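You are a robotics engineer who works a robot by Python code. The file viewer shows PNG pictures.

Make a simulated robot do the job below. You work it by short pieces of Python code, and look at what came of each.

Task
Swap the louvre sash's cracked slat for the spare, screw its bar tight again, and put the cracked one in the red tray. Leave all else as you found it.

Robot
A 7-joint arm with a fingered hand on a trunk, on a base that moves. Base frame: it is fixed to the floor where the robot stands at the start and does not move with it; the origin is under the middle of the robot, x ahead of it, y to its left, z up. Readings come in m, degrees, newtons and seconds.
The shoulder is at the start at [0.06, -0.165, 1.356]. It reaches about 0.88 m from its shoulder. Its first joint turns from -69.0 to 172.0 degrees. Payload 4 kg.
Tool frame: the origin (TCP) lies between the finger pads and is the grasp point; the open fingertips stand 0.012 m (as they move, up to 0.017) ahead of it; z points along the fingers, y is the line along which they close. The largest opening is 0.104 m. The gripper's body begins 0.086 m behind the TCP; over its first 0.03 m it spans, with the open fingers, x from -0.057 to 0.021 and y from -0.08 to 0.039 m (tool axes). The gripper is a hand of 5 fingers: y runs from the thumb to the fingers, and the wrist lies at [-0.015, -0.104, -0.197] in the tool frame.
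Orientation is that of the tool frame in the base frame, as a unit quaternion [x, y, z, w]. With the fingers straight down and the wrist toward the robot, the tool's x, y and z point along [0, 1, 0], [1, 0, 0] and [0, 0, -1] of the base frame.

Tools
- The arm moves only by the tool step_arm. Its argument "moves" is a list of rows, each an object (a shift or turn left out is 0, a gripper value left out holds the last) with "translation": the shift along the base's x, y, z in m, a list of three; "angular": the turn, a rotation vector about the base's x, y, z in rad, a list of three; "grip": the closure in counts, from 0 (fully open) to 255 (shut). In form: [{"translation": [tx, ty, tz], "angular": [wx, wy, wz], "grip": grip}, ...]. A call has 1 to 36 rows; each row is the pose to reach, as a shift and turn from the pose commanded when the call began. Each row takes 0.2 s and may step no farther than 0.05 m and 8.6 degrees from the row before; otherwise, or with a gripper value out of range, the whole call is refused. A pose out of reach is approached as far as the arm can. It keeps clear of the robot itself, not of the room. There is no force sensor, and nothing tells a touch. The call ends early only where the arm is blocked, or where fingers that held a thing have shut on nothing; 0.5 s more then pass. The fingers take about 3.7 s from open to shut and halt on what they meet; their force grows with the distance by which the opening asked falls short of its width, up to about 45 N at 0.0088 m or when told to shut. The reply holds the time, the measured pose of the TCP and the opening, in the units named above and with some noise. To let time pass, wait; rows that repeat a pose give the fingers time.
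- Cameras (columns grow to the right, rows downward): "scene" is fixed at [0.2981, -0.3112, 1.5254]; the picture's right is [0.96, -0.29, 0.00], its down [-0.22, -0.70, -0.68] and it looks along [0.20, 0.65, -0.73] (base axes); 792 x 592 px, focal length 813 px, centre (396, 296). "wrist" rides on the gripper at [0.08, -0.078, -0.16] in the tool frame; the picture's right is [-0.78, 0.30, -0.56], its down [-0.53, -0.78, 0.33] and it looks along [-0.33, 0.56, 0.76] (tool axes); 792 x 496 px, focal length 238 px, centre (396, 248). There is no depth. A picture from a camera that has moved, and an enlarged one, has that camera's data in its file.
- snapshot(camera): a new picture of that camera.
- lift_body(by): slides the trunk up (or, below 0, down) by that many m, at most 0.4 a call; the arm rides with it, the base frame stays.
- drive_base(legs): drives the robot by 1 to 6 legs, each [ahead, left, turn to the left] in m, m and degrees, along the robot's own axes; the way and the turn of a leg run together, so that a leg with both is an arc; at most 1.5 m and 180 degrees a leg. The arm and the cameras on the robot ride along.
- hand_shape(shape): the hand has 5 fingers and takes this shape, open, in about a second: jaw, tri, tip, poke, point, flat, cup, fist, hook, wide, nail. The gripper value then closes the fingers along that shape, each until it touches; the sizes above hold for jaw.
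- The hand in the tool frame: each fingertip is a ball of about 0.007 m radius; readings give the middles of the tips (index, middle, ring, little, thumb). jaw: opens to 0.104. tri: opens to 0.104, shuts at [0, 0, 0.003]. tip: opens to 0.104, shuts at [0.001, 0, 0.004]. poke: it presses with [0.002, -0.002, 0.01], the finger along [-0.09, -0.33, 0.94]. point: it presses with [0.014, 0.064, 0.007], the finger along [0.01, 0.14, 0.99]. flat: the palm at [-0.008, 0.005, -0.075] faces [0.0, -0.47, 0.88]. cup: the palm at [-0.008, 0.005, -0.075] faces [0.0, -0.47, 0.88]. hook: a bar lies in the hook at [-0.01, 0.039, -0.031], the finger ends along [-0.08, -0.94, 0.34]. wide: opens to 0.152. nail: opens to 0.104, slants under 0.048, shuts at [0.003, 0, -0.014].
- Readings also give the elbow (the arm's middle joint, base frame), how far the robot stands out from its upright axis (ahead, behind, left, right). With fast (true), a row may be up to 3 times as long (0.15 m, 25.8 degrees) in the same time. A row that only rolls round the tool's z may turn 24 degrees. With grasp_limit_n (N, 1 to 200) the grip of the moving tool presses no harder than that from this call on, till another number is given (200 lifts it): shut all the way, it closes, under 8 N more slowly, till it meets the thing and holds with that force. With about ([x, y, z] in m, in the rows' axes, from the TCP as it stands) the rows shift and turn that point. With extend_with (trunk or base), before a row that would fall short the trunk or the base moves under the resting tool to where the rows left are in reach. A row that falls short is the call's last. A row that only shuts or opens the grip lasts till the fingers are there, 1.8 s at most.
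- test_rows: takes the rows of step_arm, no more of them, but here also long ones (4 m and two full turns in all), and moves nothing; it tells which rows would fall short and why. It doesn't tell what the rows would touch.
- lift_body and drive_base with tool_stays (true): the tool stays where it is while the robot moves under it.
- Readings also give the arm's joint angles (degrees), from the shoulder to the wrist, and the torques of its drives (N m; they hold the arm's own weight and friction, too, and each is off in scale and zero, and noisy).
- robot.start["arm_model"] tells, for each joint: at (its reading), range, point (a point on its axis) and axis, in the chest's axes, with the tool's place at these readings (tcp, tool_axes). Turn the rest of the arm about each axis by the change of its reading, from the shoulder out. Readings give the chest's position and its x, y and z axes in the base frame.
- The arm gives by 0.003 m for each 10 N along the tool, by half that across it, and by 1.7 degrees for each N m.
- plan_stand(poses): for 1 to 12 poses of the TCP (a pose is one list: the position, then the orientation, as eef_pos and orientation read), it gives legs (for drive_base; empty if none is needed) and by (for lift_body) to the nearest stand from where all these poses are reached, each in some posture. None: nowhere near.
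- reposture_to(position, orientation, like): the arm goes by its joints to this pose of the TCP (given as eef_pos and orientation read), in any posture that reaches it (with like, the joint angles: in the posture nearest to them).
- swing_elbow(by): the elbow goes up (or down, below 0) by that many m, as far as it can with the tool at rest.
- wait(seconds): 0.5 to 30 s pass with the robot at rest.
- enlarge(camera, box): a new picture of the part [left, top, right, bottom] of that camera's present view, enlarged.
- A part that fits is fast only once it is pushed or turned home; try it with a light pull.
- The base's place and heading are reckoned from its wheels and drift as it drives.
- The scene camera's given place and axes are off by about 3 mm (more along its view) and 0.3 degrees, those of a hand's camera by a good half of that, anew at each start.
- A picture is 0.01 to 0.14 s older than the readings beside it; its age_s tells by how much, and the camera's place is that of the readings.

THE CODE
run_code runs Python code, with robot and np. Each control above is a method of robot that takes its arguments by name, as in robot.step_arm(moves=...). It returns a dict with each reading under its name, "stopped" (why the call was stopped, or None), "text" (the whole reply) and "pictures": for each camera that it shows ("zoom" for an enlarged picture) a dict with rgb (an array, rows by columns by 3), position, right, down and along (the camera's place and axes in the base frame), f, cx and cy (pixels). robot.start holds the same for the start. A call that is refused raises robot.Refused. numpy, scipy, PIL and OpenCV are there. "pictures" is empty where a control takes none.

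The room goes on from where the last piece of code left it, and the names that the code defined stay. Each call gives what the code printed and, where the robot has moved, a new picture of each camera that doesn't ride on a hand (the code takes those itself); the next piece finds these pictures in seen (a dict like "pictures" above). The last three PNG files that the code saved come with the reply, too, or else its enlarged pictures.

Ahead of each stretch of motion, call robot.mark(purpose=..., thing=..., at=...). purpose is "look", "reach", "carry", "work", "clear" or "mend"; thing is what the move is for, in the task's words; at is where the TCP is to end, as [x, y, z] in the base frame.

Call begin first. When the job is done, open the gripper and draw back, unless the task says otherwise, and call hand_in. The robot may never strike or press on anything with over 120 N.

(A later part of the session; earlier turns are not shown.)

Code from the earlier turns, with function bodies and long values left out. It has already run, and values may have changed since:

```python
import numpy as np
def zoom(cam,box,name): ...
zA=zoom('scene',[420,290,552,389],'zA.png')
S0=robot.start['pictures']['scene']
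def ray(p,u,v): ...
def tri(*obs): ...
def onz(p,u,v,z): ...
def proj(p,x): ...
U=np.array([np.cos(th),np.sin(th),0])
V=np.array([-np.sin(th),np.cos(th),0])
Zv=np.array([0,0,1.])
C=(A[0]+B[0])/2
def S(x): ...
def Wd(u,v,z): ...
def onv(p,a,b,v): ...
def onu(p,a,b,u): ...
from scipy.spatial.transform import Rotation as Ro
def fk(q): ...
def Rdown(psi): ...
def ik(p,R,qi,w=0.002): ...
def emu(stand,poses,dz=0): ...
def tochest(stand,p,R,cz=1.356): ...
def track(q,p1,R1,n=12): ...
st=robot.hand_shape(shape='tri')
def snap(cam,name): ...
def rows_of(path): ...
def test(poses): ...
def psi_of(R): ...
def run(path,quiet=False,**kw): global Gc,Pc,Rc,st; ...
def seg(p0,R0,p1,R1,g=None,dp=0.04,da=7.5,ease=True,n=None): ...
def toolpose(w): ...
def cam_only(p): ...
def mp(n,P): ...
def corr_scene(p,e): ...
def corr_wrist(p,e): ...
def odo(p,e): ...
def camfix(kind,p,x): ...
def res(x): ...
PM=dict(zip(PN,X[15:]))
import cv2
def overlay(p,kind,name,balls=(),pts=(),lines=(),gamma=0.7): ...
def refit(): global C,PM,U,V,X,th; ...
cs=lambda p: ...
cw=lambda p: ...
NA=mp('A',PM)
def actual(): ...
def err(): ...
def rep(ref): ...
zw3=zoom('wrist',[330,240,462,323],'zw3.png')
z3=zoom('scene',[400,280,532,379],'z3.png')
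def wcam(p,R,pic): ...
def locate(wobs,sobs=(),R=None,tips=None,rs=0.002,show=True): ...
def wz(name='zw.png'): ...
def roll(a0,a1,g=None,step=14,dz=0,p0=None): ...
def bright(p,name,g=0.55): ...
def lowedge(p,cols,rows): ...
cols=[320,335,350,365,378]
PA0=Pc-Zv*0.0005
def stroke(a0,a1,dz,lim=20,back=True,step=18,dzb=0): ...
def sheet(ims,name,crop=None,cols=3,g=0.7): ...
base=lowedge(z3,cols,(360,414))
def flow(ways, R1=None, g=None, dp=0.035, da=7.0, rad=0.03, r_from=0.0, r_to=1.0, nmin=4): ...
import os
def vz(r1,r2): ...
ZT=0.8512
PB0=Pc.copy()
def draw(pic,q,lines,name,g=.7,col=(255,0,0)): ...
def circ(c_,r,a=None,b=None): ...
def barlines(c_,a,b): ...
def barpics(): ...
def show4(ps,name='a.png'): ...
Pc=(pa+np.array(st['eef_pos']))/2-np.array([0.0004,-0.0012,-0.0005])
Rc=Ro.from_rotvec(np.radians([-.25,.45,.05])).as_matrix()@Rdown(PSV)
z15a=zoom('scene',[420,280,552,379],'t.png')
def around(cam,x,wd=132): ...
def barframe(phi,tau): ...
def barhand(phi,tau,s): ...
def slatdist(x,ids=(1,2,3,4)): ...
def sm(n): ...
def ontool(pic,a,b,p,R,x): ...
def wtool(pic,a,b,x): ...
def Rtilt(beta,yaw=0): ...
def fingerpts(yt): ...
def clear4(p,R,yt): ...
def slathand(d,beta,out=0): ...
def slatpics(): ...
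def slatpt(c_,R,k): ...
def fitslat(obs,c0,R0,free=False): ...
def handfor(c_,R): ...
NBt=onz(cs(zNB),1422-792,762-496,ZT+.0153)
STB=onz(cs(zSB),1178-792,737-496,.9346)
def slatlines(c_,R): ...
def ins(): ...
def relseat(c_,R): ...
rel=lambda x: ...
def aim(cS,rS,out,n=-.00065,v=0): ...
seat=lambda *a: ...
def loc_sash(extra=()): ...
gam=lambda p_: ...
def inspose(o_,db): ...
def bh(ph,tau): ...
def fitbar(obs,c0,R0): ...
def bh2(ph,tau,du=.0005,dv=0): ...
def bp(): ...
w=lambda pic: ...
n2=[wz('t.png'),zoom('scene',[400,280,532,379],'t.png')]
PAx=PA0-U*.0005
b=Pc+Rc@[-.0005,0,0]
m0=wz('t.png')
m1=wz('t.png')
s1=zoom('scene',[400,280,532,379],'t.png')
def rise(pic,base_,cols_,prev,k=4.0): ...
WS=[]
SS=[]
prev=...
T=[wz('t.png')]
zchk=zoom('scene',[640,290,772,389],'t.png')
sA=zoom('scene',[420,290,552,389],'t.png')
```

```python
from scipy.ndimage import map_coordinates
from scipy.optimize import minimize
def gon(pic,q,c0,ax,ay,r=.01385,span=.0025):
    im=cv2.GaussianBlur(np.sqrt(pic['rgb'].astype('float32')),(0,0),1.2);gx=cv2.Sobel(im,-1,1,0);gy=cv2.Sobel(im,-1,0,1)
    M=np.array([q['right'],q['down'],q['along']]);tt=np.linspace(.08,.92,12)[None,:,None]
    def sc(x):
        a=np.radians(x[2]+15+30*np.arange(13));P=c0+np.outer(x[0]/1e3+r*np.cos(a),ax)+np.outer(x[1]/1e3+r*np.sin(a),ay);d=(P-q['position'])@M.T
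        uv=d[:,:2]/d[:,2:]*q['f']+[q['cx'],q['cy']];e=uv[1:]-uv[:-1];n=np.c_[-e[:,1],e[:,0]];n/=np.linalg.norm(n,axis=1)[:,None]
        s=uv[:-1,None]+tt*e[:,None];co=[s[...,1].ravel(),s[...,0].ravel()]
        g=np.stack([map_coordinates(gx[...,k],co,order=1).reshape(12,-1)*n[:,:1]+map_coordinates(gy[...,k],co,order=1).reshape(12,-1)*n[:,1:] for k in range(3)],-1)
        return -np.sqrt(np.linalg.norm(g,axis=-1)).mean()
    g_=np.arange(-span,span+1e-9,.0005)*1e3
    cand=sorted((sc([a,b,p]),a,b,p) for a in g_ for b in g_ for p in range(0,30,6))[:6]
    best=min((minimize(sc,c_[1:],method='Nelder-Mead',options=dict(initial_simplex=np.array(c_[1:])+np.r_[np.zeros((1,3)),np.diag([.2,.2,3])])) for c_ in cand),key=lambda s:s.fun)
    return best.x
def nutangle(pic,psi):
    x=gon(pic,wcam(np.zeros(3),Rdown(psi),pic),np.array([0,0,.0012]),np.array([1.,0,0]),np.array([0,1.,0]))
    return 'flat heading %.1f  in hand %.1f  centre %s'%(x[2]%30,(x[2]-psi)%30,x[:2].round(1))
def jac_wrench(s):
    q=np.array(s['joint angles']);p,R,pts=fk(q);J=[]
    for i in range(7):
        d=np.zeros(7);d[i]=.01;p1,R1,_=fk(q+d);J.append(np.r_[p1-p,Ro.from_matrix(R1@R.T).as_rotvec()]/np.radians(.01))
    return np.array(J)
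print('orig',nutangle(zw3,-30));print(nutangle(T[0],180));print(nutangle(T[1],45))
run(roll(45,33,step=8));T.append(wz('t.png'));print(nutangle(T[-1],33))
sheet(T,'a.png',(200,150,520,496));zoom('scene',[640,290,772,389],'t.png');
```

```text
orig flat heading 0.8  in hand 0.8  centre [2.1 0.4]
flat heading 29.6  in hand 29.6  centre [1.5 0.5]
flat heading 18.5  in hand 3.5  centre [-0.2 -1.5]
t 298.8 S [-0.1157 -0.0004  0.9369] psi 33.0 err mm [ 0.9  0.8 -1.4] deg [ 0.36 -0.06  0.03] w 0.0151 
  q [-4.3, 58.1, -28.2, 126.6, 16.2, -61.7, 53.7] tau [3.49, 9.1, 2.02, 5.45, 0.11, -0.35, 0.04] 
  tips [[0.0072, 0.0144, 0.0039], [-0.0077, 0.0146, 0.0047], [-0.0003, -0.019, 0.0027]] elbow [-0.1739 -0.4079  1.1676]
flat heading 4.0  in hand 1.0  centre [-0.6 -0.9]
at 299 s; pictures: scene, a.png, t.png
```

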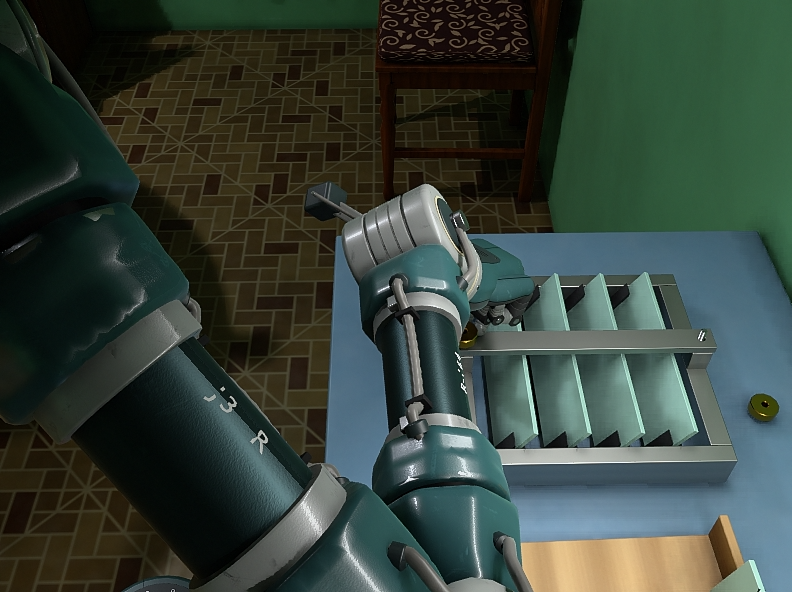

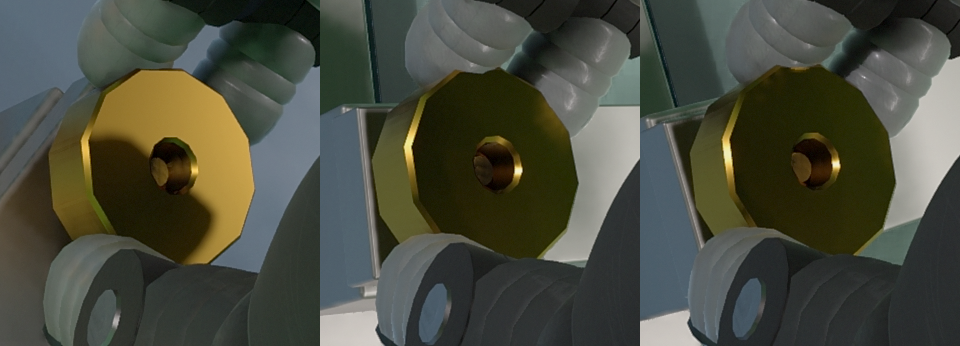

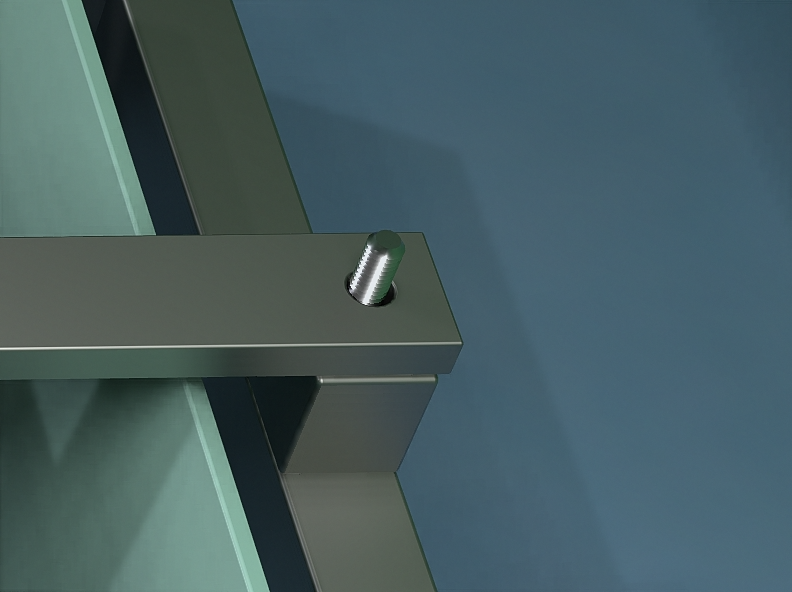

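```python
def inhand(pic,psi):
    x=gon(pic,wcam(np.zeros(3),Rdown(psi),pic),np.array([0,0,.0012]),np.array([1.,0,0]),np.array([0,1.,0]));return (x[2]-psi+8)%30-8,x[2]%30
REF=zoom('scene',[660,400,792,499],'t.png')
def sashshift():
    a=zoom('scene',[660,400,792,499],'t.png');g=lambda p:cv2.cvtColor(p['rgb'],cv2.COLOR_RGB2GRAY).astype('float32')[230:540,250:520]
    return np.round(cv2.phaseCorrelate(g(REF),g(a),cv2.createHanningWindow((270,310),cv2.CV_32F))[0],1)
ps=33
for nx in (12,-5,-18,-30):
    run(roll(ps,nx,step=10));ps=nx;T.append(wz('t.png'));lag,hd=inhand(T[-1],ps);print('lag %.1f heading %.1f'%(lag,hd),sashshift())
    if lag>6:break
sheet(T[2:],'a.png',(200,150,520,496),cols=len(T)-2);sA=zoom('scene',[420,290,552,389],'t.png');
```

```text
t 300.0 S [-0.1157 -0.0004  0.9369] psi 12.0 err mm [2.5 0.5 0.4] deg [ 0.25 -0.06  0.34] w 0.0151 
  q [-3.7, 47.4, -27.1, 127.4, 5.1, -79.9, 66.5] tau [4.86, 7.28, 2.09, 6.68, -0.35, -0.08, 0.07] 
  tips [[0.0072, 0.0144, 0.0039], [-0.0077, 0.0146, 0.0047], [0.0013, -0.0185, 0.0032]] elbow [-0.2027 -0.3828  1.1157]
lag -0.9 heading 11.1 [-0. -0.]
t 301.2 S [-0.1157 -0.0004  0.9369] psi -5.0 err mm [ 0.3 -1.2  0.4] deg [0.25 0.07 0.22] w 0.0134 
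  q [-1.9, 38.8, -27.1, 126.1, -2.9, -93.4, 75.2] tau [5.51, 6.59, 2.41, 5.83, -1.04, -0.93, -0.08] 
  tips [[0.0163, 0.0088, 0.0032], [-0.0106, 0.0153, 0.0042], [-0.0001, -0.0167, 0.0019]] elbow [-0.2255 -0.35    1.0866]
lag -0.2 heading 24.8 [-0. -0.]
t 302.3 S [-0.1157 -0.0004  0.9369] psi -18.0 err mm [ 1.8  0.5 -0.7] deg [ 0.15 -0.6   0.18] w 0.0116 
  q [0.2, 32.3, -27.0, 123.7, -8.9, -102.7, 81.2] tau [5.26, 6.11, 1.78, 5.49, -0.91, -0.54, 0.02] 
  tips [[0.0152, 0.0085, 0.0025], [-0.0089, 0.0161, 0.0043], [-0.0015, -0.0177, 0.0034]] elbow [-0.2424 -0.3235  1.0619]
lag 2.2 heading 14.2 [0.7 0.2]
t 303.5 S [-0.1157 -0.0004  0.9369] psi -30.0 err mm [ 2.9 -1.1 -0.5] deg [ 0.11 -0.2   0.26] w 0.0128 
  q [2.1, 27.0, -25.9, 121.0, -12.9, -110.4, 86.3] tau [5.72, 3.89, 1.17, 5.89, -0.77, -1.22, -0.12] 
  tips [[0.0116, 0.0116, 0.0043], [-0.0109, 0.0137, 0.0034], [0.0058, -0.0178, 0.0028]] elbow [-0.2571 -0.2984  1.0517]
lag 16.5 heading 16.5 [0.7 0.2]
at 304 s; pictures: scene, a.png, t.png
```

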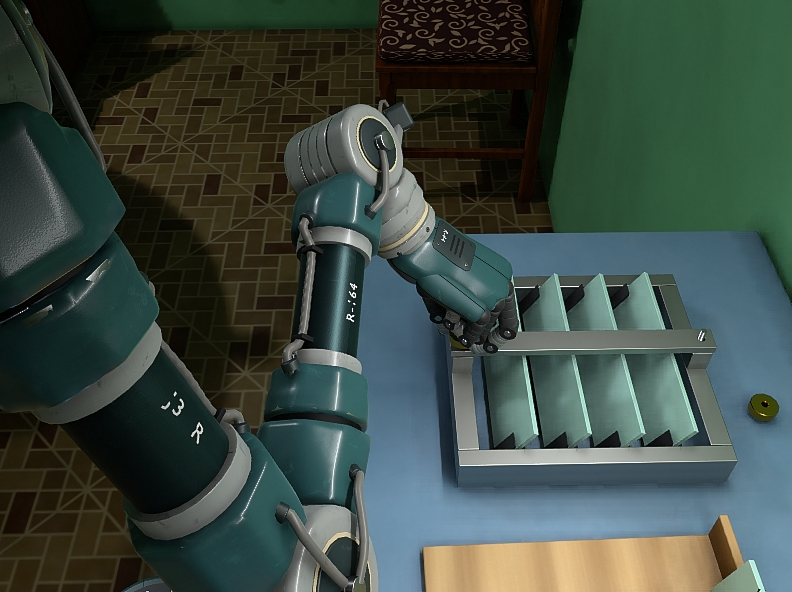

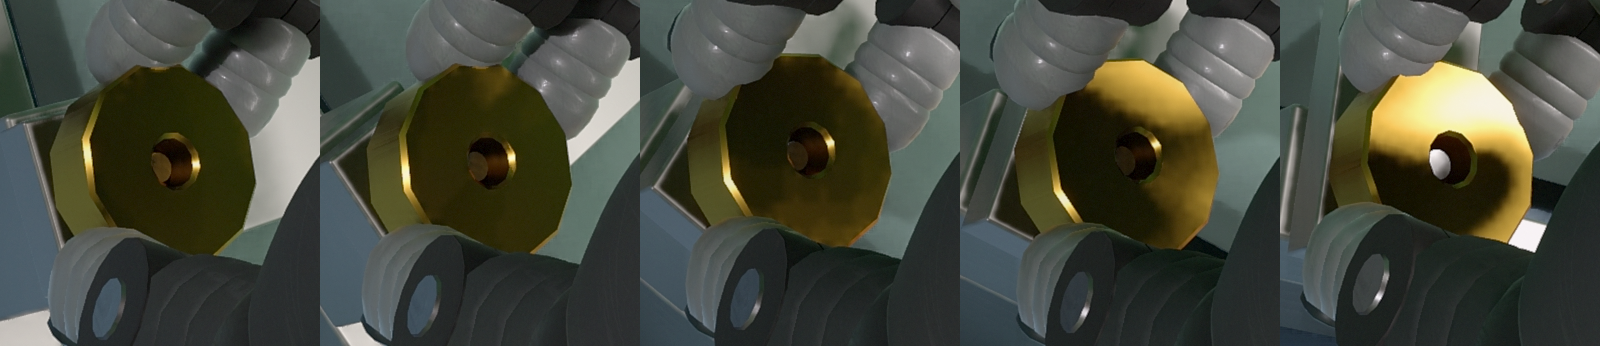

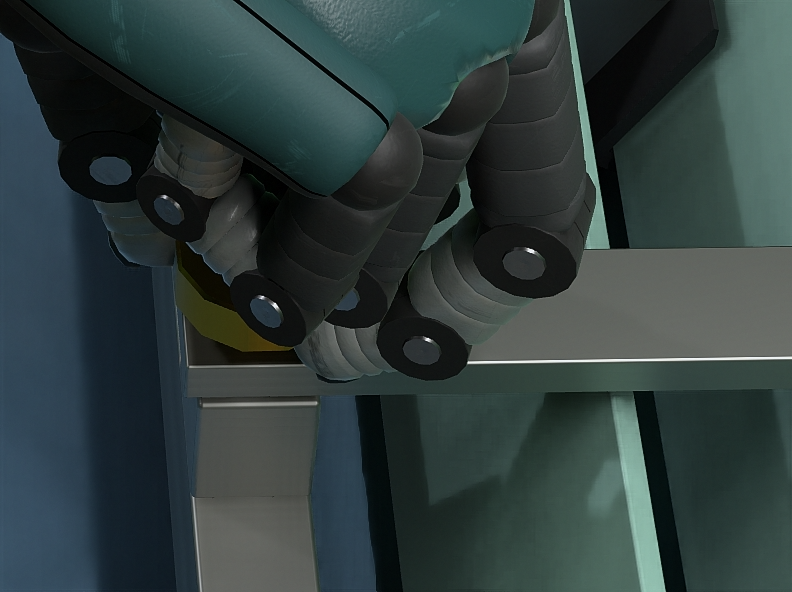

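```python
tq=np.array(st['joint torques']);Jm=jac_wrench(st)
run([(Pc,Rc,160)])
dt=tq-np.array(st['joint torques']);Wt=1/np.array([.5,.4,.25,.25,.1,.1,.04])
print('wrench',np.linalg.lstsq(Jm*Wt[:,None],dt*Wt,rcond=None)[0].round(2))
T.append(wz('t.png'));print(inhand(T[-1],-30))
sA=zoom('scene',[400,280,532,379],'t.png');print(rise(sA,base,cols,-.5))
show4([T[-1],zw3,sA,z3])
```

```text
t 305.3 S [-0.1157 -0.0004  0.9369] psi -30.0 err mm [-1.  -2.8 -0. ] deg [-0.11  0.2   0.16] w 0.0386 
  q [2.3, 26.8, -26.0, 120.9, -12.8, -110.8, 86.0] tau [6.7, 3.38, 1.2, 5.91, -0.75, 0.09, 0.09] 
  tips [[0.0095, 0.0256, 0.0033], [-0.009, 0.0259, 0.0041], [0.0011, -0.028, 0.0031]] elbow [-0.2562 -0.2935  1.0498]
wrench [-3.55  0.    2.88 -0.3   0.52 -0.32]
(np.float64(9.009194589379526), np.float64(9.009194589379526))
(-1.5750000000000028, array([-2.1 , -1.25, -1.73, -1.58, -1.18]))
at 305 s; pictures: scene, a.png
```

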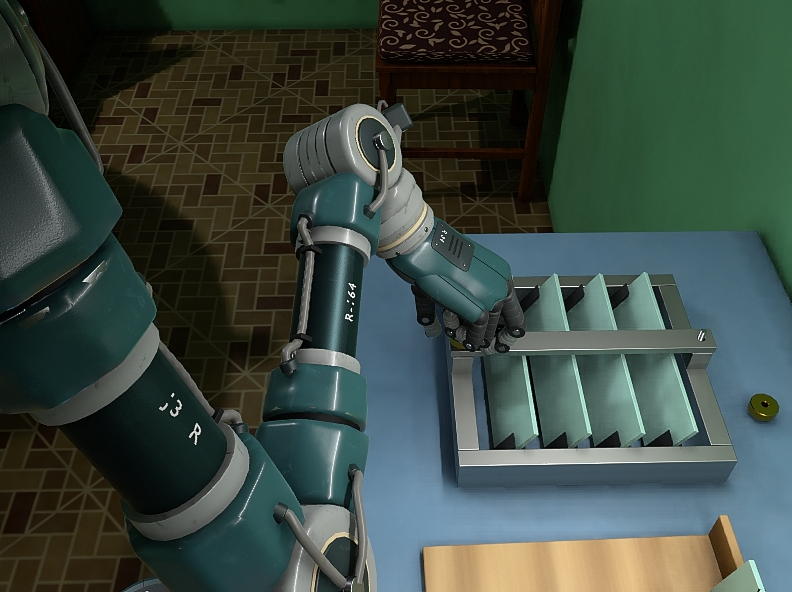

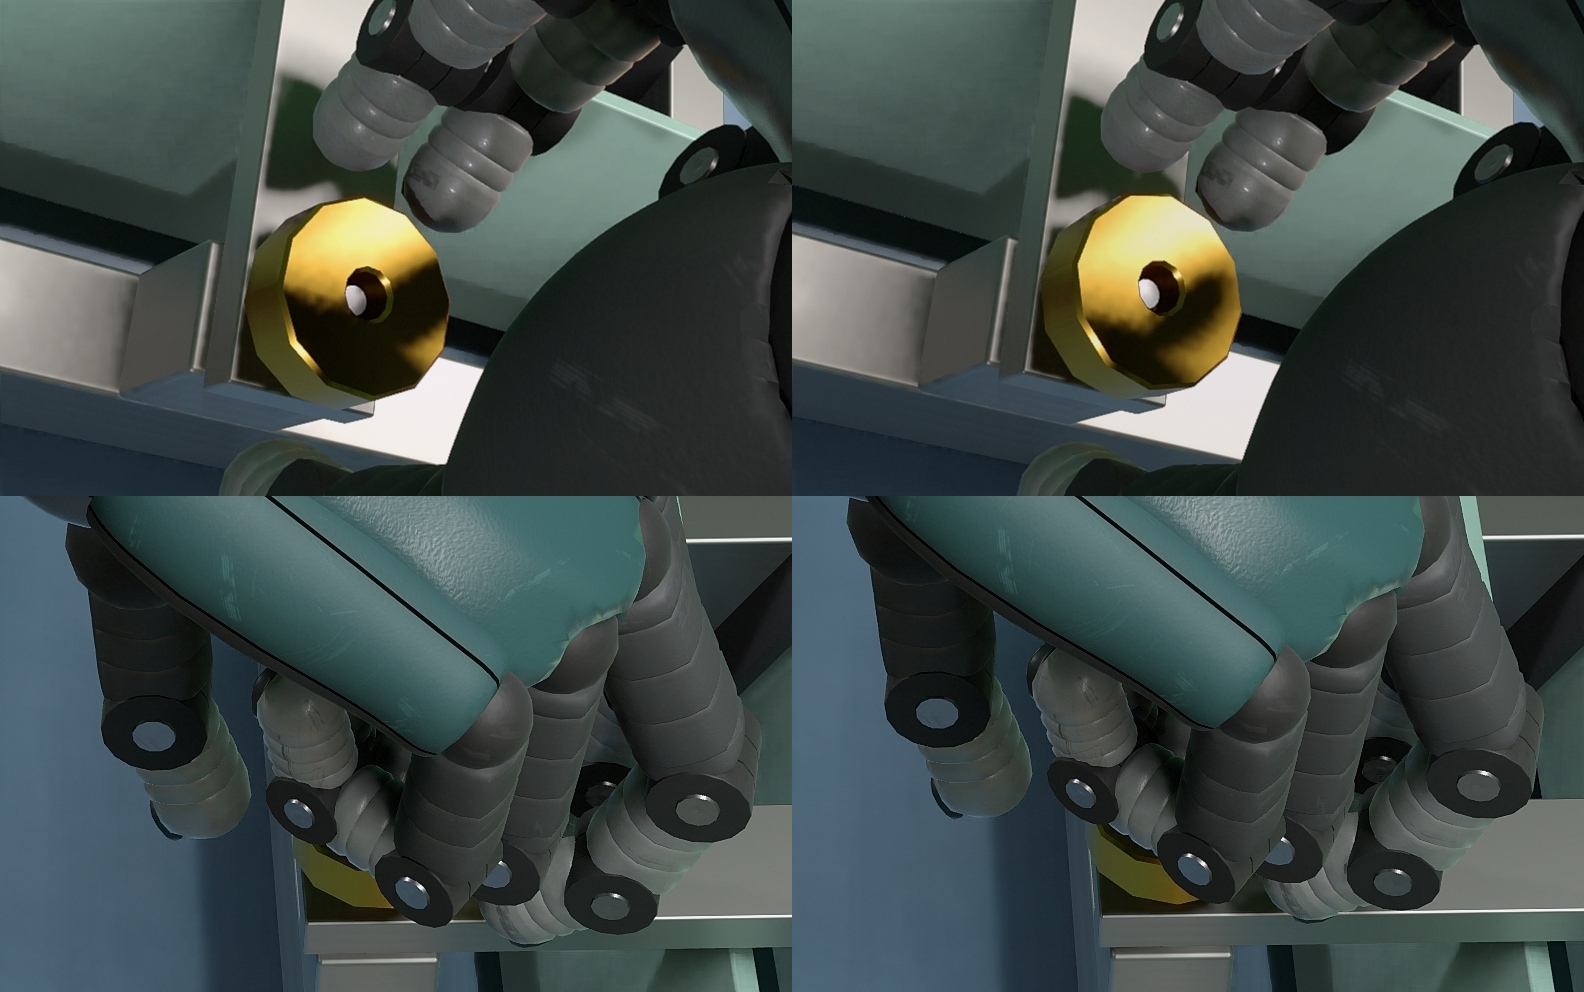

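```python
PA1=PA0-U*.0004-V*.0009+Zv*.0002
pth=roll(-30,39,step=16);n=len(pth);pth=[(Pc+(PA1-Pc)*min(1,(i+1)/3),R,g) for i,(p,R,g) in enumerate(pth)]
pth=[(PA1,Rdown(-24),None)]+roll(-24,39,step=16,p0=PA1)
run(pth,quiet=True);T=[wz('t.png')];print('open',inhand(T[-1],39))
run([(Pc,Rc,255)],grasp_limit_n=35);T.append(wz('t.png'));print('gripped',inhand(T[-1],39))
run(roll(39,19,step=6));T.append(wz('t.png'));print('turned',inhand(T[-1],19),sashshift())
sheet(T,'a.png',(200,150,520,496));sA=zoom('scene',[420,290,552,389],'t.png');
```

```text
open (np.float64(1.1829110992416219), np.float64(10.182911099241624))
t 308.8 S [-0.1156 -0.0013  0.937 ] psi 39.0 err mm [-0.2 -2.6 -0.3] deg [-0.26 -0.   -0.18] w 0.0187 
  q [-4.6, 60.4, -27.9, 126.0, 20.1, -57.4, 48.0] tau [5.82, 9.17, 3.66, 5.12, -0.39, 0.83, 0.14] 
  tips [[0.0093, 0.0184, 0.0036], [-0.0106, 0.0165, 0.0045], [0.0004, -0.0159, 0.0032]] elbow [-0.1685 -0.4114  1.1787]
gripped (np.float64(0.9587527993344516), np.float64(9.958752799334452))
t 310.3 S [-0.1156 -0.0013  0.937 ] psi 19.0 err mm [-1.6 -1.   0.3] deg [-0.09  0.07  0.22] w 0.0166 
  q [-5.2, 50.2, -26.1, 127.8, 8.2, -74.4, 61.6] tau [5.46, 8.93, 3.54, 5.17, -0.98, -0.03, 0.15] 
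  tips [[0.008, 0.0181, 0.0048], [-0.0122, 0.0161, 0.0044], [-0.0037, -0.0157, 0.0027]] elbow [-0.1987 -0.3924  1.132 ]
turned (np.float64(6.125984018710842), np.float64(25.12598401871084)) [0.6 0.3]
at 310 s; pictures: scene, a.png, t.png
```

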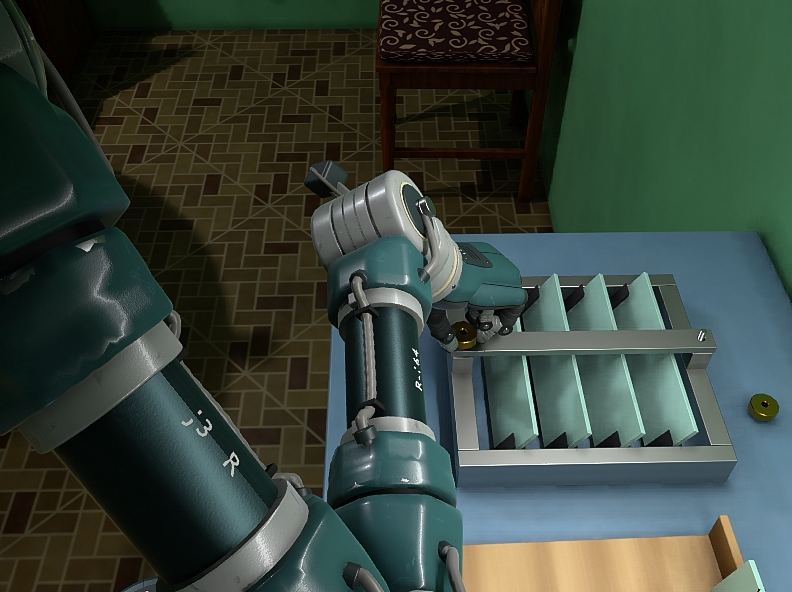

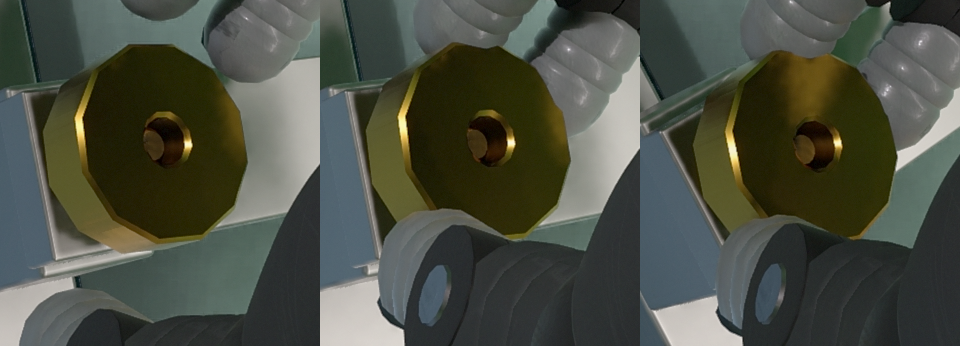

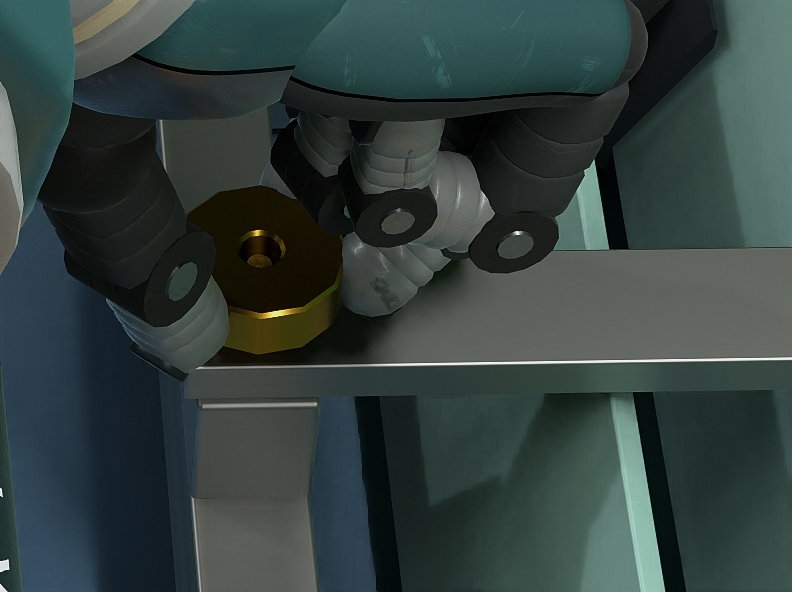

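```python
def sceneangle(c0,box):
    pic=zoom('scene',box,'t.png');x=gon(pic,cs(pic),c0-Zv*.0007,np.array([1.,0,0]),np.array([0,1.,0]),span=.001);return round(x[2]%30,1),x[:2].round(2),pic
NA1=NA-U*.0004-V*.0012
print(sceneangle(NA1,[420,290,552,389])[:2])
ps=19;SS=[]
for nx in (7,-5):
    run(roll(ps,nx,step=6));ps=nx;T.append(wz('t.png'));lag,hd=inhand(T[-1],ps);sa=sceneangle(NA1,[420,290,552,389]);SS.append(sa[2]);print('lag %.1f heading %.1f'%(lag,hd),sashshift(),sa[:2])
    if lag>13:break
sheet(T[2:],'a.png',(200,150,520,496));sheet(SS,'b.png',cols=2);os.remove('t.png')
```

```text
(np.float64(25.8), array([-0.43, -0.16]))
t 311.5 S [-0.1156 -0.0013  0.937 ] psi 7.0 err mm [-2.3 -6.5 -1. ] deg [-0.08 -0.09 -0.19] w 0.0164 
  q [-4.3, 43.9, -26.0, 127.4, 2.0, -84.6, 68.2] tau [8.12, 5.0, 3.06, 7.57, -0.78, 2.32, 0.49] 
  tips [[0.008, 0.0197, 0.0042], [-0.0131, 0.0089, 0.0009], [-0.0012, -0.0138, 0.002]] elbow [-0.2169 -0.3787  1.1019]
lag 15.8 heading 22.8 [-61.8  -6.7] (np.float64(28.6), array([1.25, 1.45]))
at 312 s; pictures: scene, a.png, b.png
```

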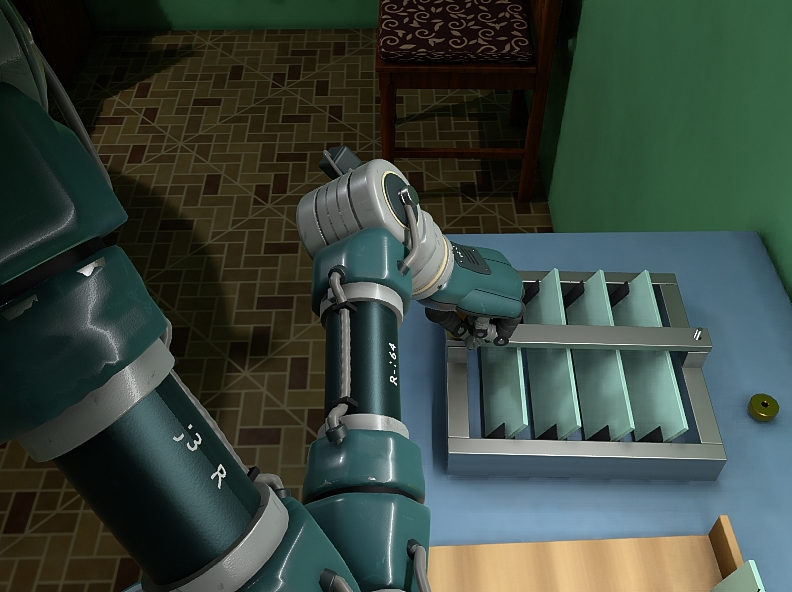

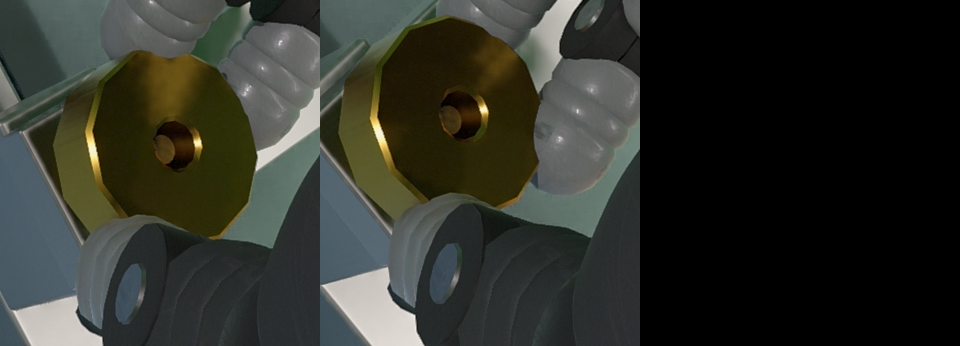

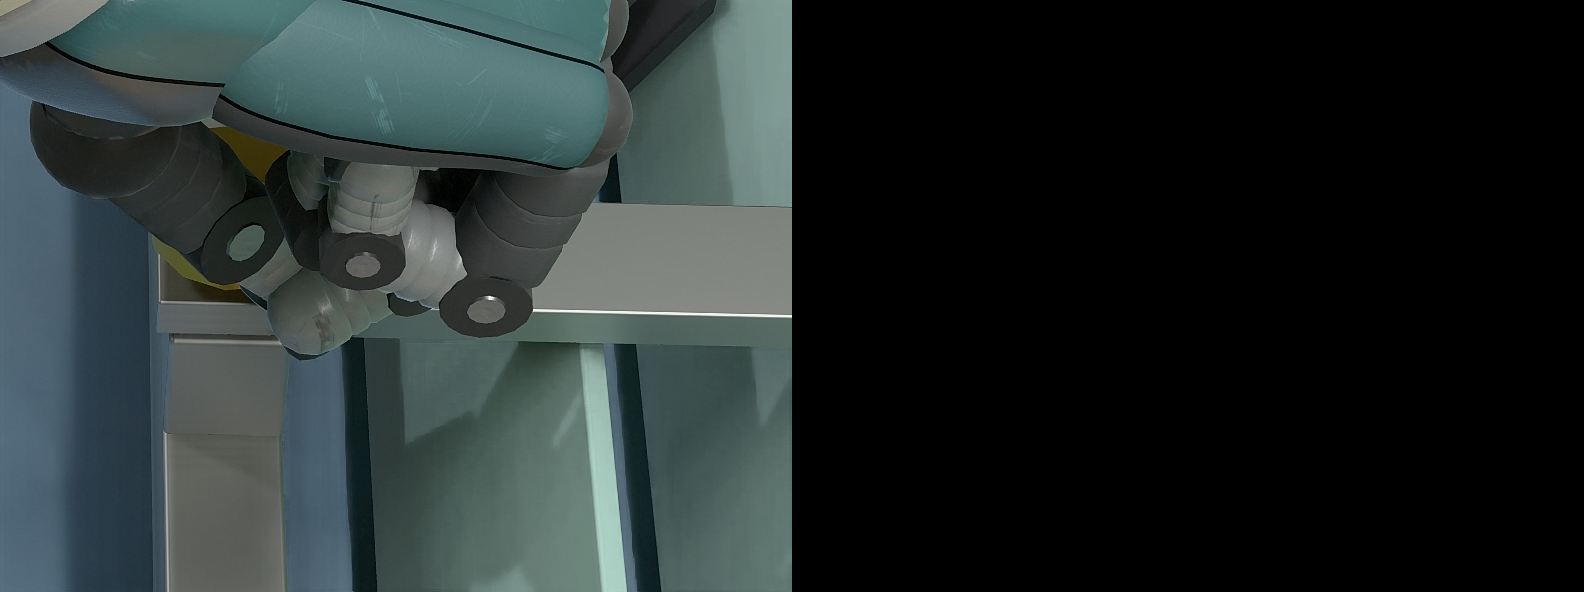

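```python
robot.mark(purpose='clear',thing="near thumb nut",at=(Pc+Zv*.04).tolist())
run([(Pc,Rc,145)])
T=[wz('t.png'),zoom('scene',[400,280,532,379],'t.png')];sheet([T[0]['rgb'],T[1]['rgb'][:496]],'a.png',cols=2);os.remove('t.png')
```

```text
t 313.0 S [-0.1156 -0.0013  0.937 ] psi 7.0 err mm [ 0.  -1.8  0.4] deg [ 0.16  0.01 -0.03] w 0.0455 
  q [-4.1, 43.8, -25.9, 127.4, 2.2, -84.5, 68.1] tau [5.77, 6.17, 2.16, 5.77, -0.8, 0.26, 0.06] 
  tips [[0.0095, 0.0298, 0.004], [-0.0089, 0.0287, 0.0037], [0.0003, -0.0311, 0.0034]] elbow [-0.2149 -0.3736  1.1047]
at 313 s; pictures: scene, a.png
```

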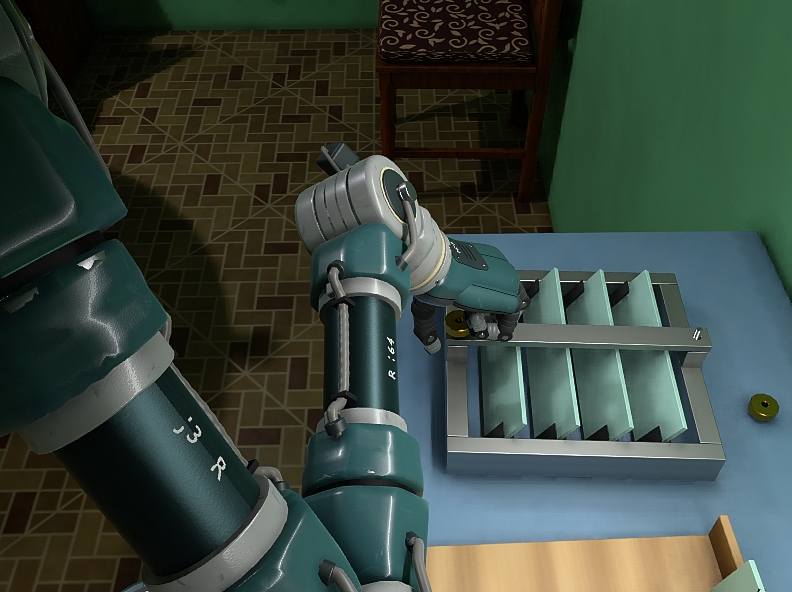

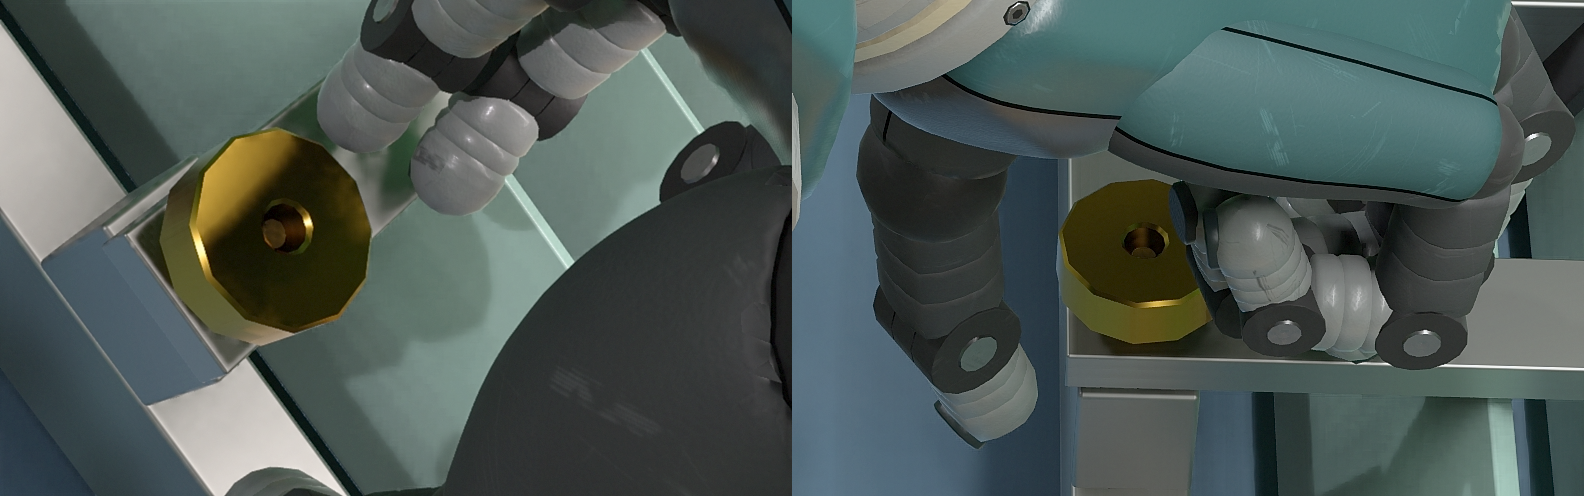

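```python
gB2=np.r_[NBt[:2],ZT+.0133]+[.0007,.0003,0]
sa=sceneangle(NBt,[660,360,792,459]);print(sa[:2]);psB=float(sa[0]) if sa[0]<18 else float(sa[0]-30)
robot.mark(purpose='reach',thing="far thumb nut on the table",at=gB2.tolist())
path=flow([Pc+Zv*.045,np.r_[gB2[:2],.98],gB2+Zv*.018],Rdown(psB),r_from=.12,r_to=.8,dp=.035,rad=.025,g=153)
print(len(path),test([(p_,R_) for p_,R_,g in path]));path[0]=(*path[0][:2],None);path[1]=(*path[1][:2],None);run(path)
zw=wz('t.png');zs_=zoom('scene',[660,330,792,429],'t.png');zA2=zoom('scene',[420,280,552,379],'t.png');zc3=zoom('scene',[420,400,552,499],'t.png')
show4([draw(zw,wcam(Pc,Rc,zw),[circ(NBt,.0037)],None),zs_,zA2,zc3],'b.png');print(proj(wcam(Pc,Rc,zw),NBt))
```

```text
(np.float64(18.2), array([0.22, 0.19]))
16 every row is in reach
t 316.6 S [ 0.1835 -0.0387  0.8825] psi -11.8 err mm [ 0.3 -0.9 -0.9] deg [-0.13  0.34  0.19] w 0.0419 
  q [21.6, 41.4, -17.4, 69.9, 15.5, -60.3, 52.8] tau [11.56, 9.64, 3.16, 5.12, -0.64, 0.55, 0.12] 
  tips [[0.0101, 0.0272, 0.0041], [-0.0099, 0.0281, 0.0037], [-0.0007, -0.0279, 0.0028]] elbow [-0.1483 -0.2834  1.1241]
[306.60139047 332.35440361]
at 317 s; pictures: scene, b.png
```

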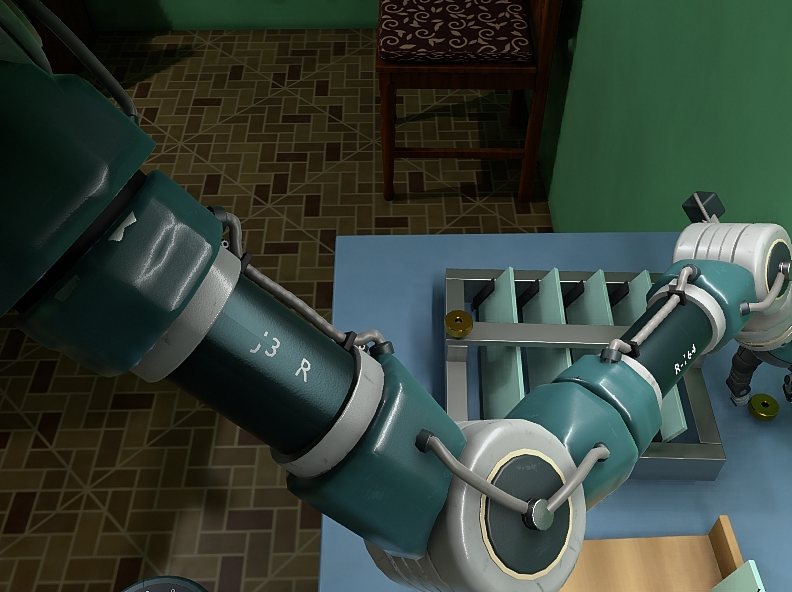

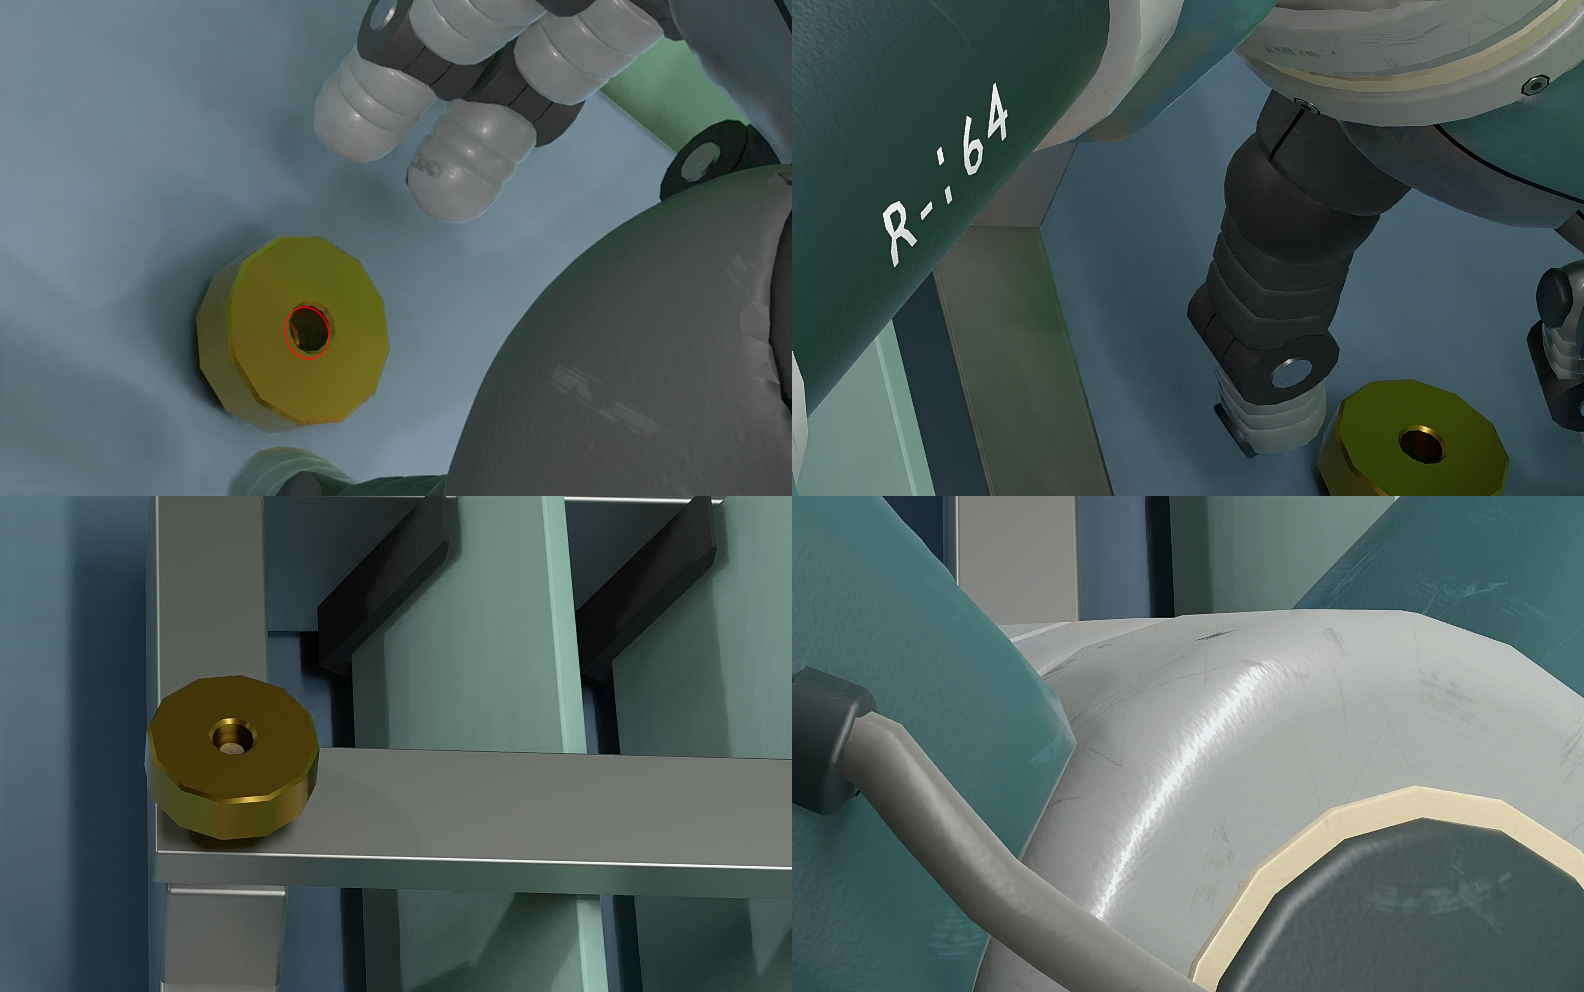

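```python
zf1=zoom('scene',[420,240,552,339],'t.png');zf2=zoom('scene',[660,400,792,499],'t.png');zf3=zoom('scene',[440,305,484,338],'t.png');W30=snap('wrist','t.png')
show4([zf1,zf2,REF,W30])
```

```text
at 317 s; pictures: a.png
```

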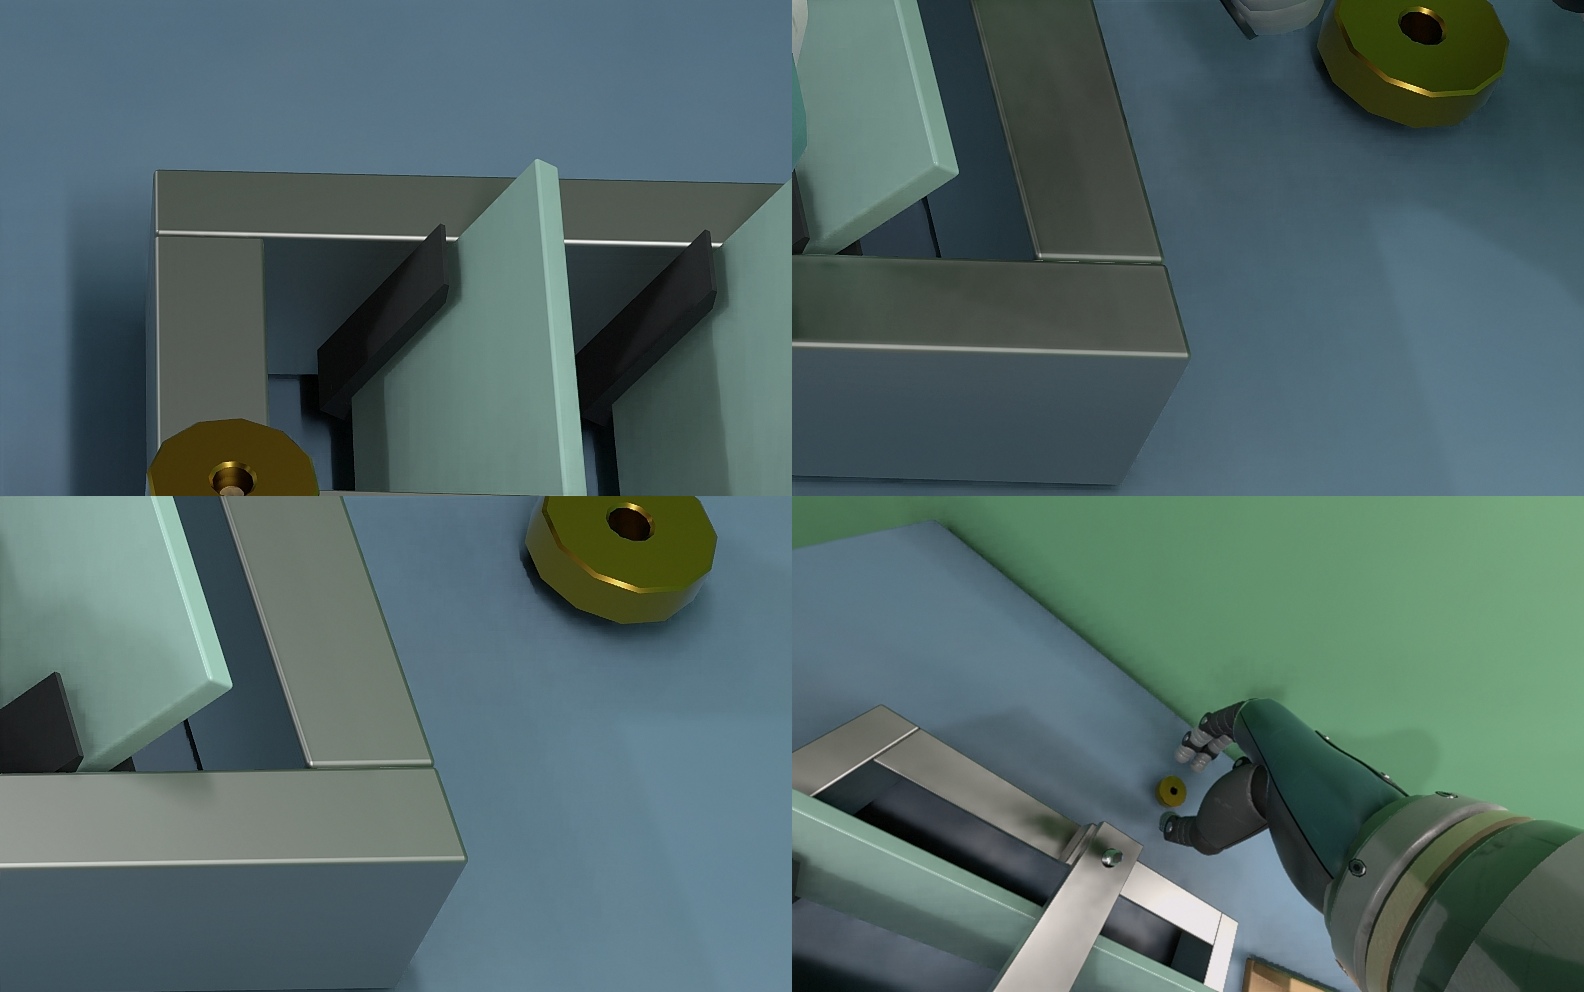

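```python
zf=PM['zf']
old=np.array([onz(cs(REF),467,859-496,zf),onz(cs(z15a),153,48,zf),onz(cs(zA),201,399.5,.9159),onz(cs(zA),320,398.5,.9159)])
new=np.array([onz(cs(zf2),1190-792,355,zf),onz(cs(zf1),156,233,zf),onz(cs(zA2),169,393.5,.9159),onz(cs(zA2),286,396,.9159)])
mo,mn=old.mean(0),new.mean(0);a_,b_=old-mo,new-mn;dth=np.arctan2((a_[:,0]*b_[:,1]-a_[:,1]*b_[:,0]).sum(),(a_[:,:2]*b_[:,:2]).sum())
RD=Ro.from_euler('z',dth).as_matrix();mv=lambda x:RD@(np.array(x)-mo)+mn
print(np.degrees(dth),[((mv(o_)-n_)*1000).round(2) for o_,n_ in zip(old,new)],'centre',S(mv(C)))
STB2=mv(STB);print(S(STB2),proj(cs(S0),STB2),proj(wcam(Pc,Rc,W30),STB2))
x0=gon(zA,cs(zA),NA-Zv*.0007,U,V,span=.001);x1=gon(zA2,cs(zA2),mv(NA)-Zv*.0007,RD@U,RD@V,span=.001);print('nut A offset orig/now',x0,x1)
t=gB2+Rc@[-.0002,.0004,0]
run([(t+Zv*.012,Rc,None),(t+Zv*.005,Rc,None),(t+Zv*.0015,Rc,None),(t,Rc,168),(t,Rc,255)],grasp_limit_n=12)
n0=[wz('t.png'),zoom('scene',[660,350,792,449],'t.png')]
PB1=PB0+STB2-STB;hv=np.r_[PB1[:2],.9525]
robot.mark(purpose='carry',thing="far thumb nut, onto its stud",at=np.r_[PB1[:2],.9408].tolist())
path=flow([np.r_[Pc[:2],.975],np.r_[hv[:2],.978],hv],Rdown(3),dp=.024,rad=.02);run(path)
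n1=[wz('t.png'),zoom('scene',[640,270,772,369],'t.png')];show4(n0+n1)
```

```text
-2.8442205937275955 [array([ 0.08, -0.08,  0.  ]), array([-0.02,  0.13,  0.  ]), array([-0.04,  0.13,  0.  ]), array([-0.02, -0.18,  0.  ])] centre [-0.0039  0.0075  0.    ]
[0.1109 0.0018 0.9346] [699.59380871 328.88243726] [323.21916819 363.33419018]
nut A offset orig/now [-0.11024173 -0.13395566 14.68504931] [-0.2486422  -0.23272129  8.37623413]
t 319.2 S [ 0.1839 -0.0388  0.8645] psi -11.8 err mm [-0.1 -1.1  0.1] deg [-0.13  0.34  0.03] w 0.0192 
  q [21.5, 40.2, -17.8, 67.4, 14.4, -58.0, 53.1] tau [12.02, 9.96, 2.96, 5.36, -0.51, 0.41, 0.08] 
  tips [[0.0088, 0.0162, 0.0042], [-0.0087, 0.0164, 0.0044], [-0.0002, -0.0179, 0.0032]] elbow [-0.1512 -0.2815  1.1187]
t 322.2 S [0.1117 0.0019 0.9525] psi 3.0 err mm [-1.1 -0.8 -0.7] deg [-0.08 -0.08 -0.08] w 0.0199 
  q [16.1, 47.3, -17.7, 93.3, 22.2, -69.3, 48.7] tau [10.81, 10.14, 4.44, 5.24, -0.57, 0.56, 0.12] 
  tips [[0.0088, 0.0162, 0.0042], [-0.0087, 0.0164, 0.0044], [-0.0002, -0.0179, 0.0032]] elbow [-0.1473 -0.3203  1.1342]
at 322 s; pictures: scene, a.png
```

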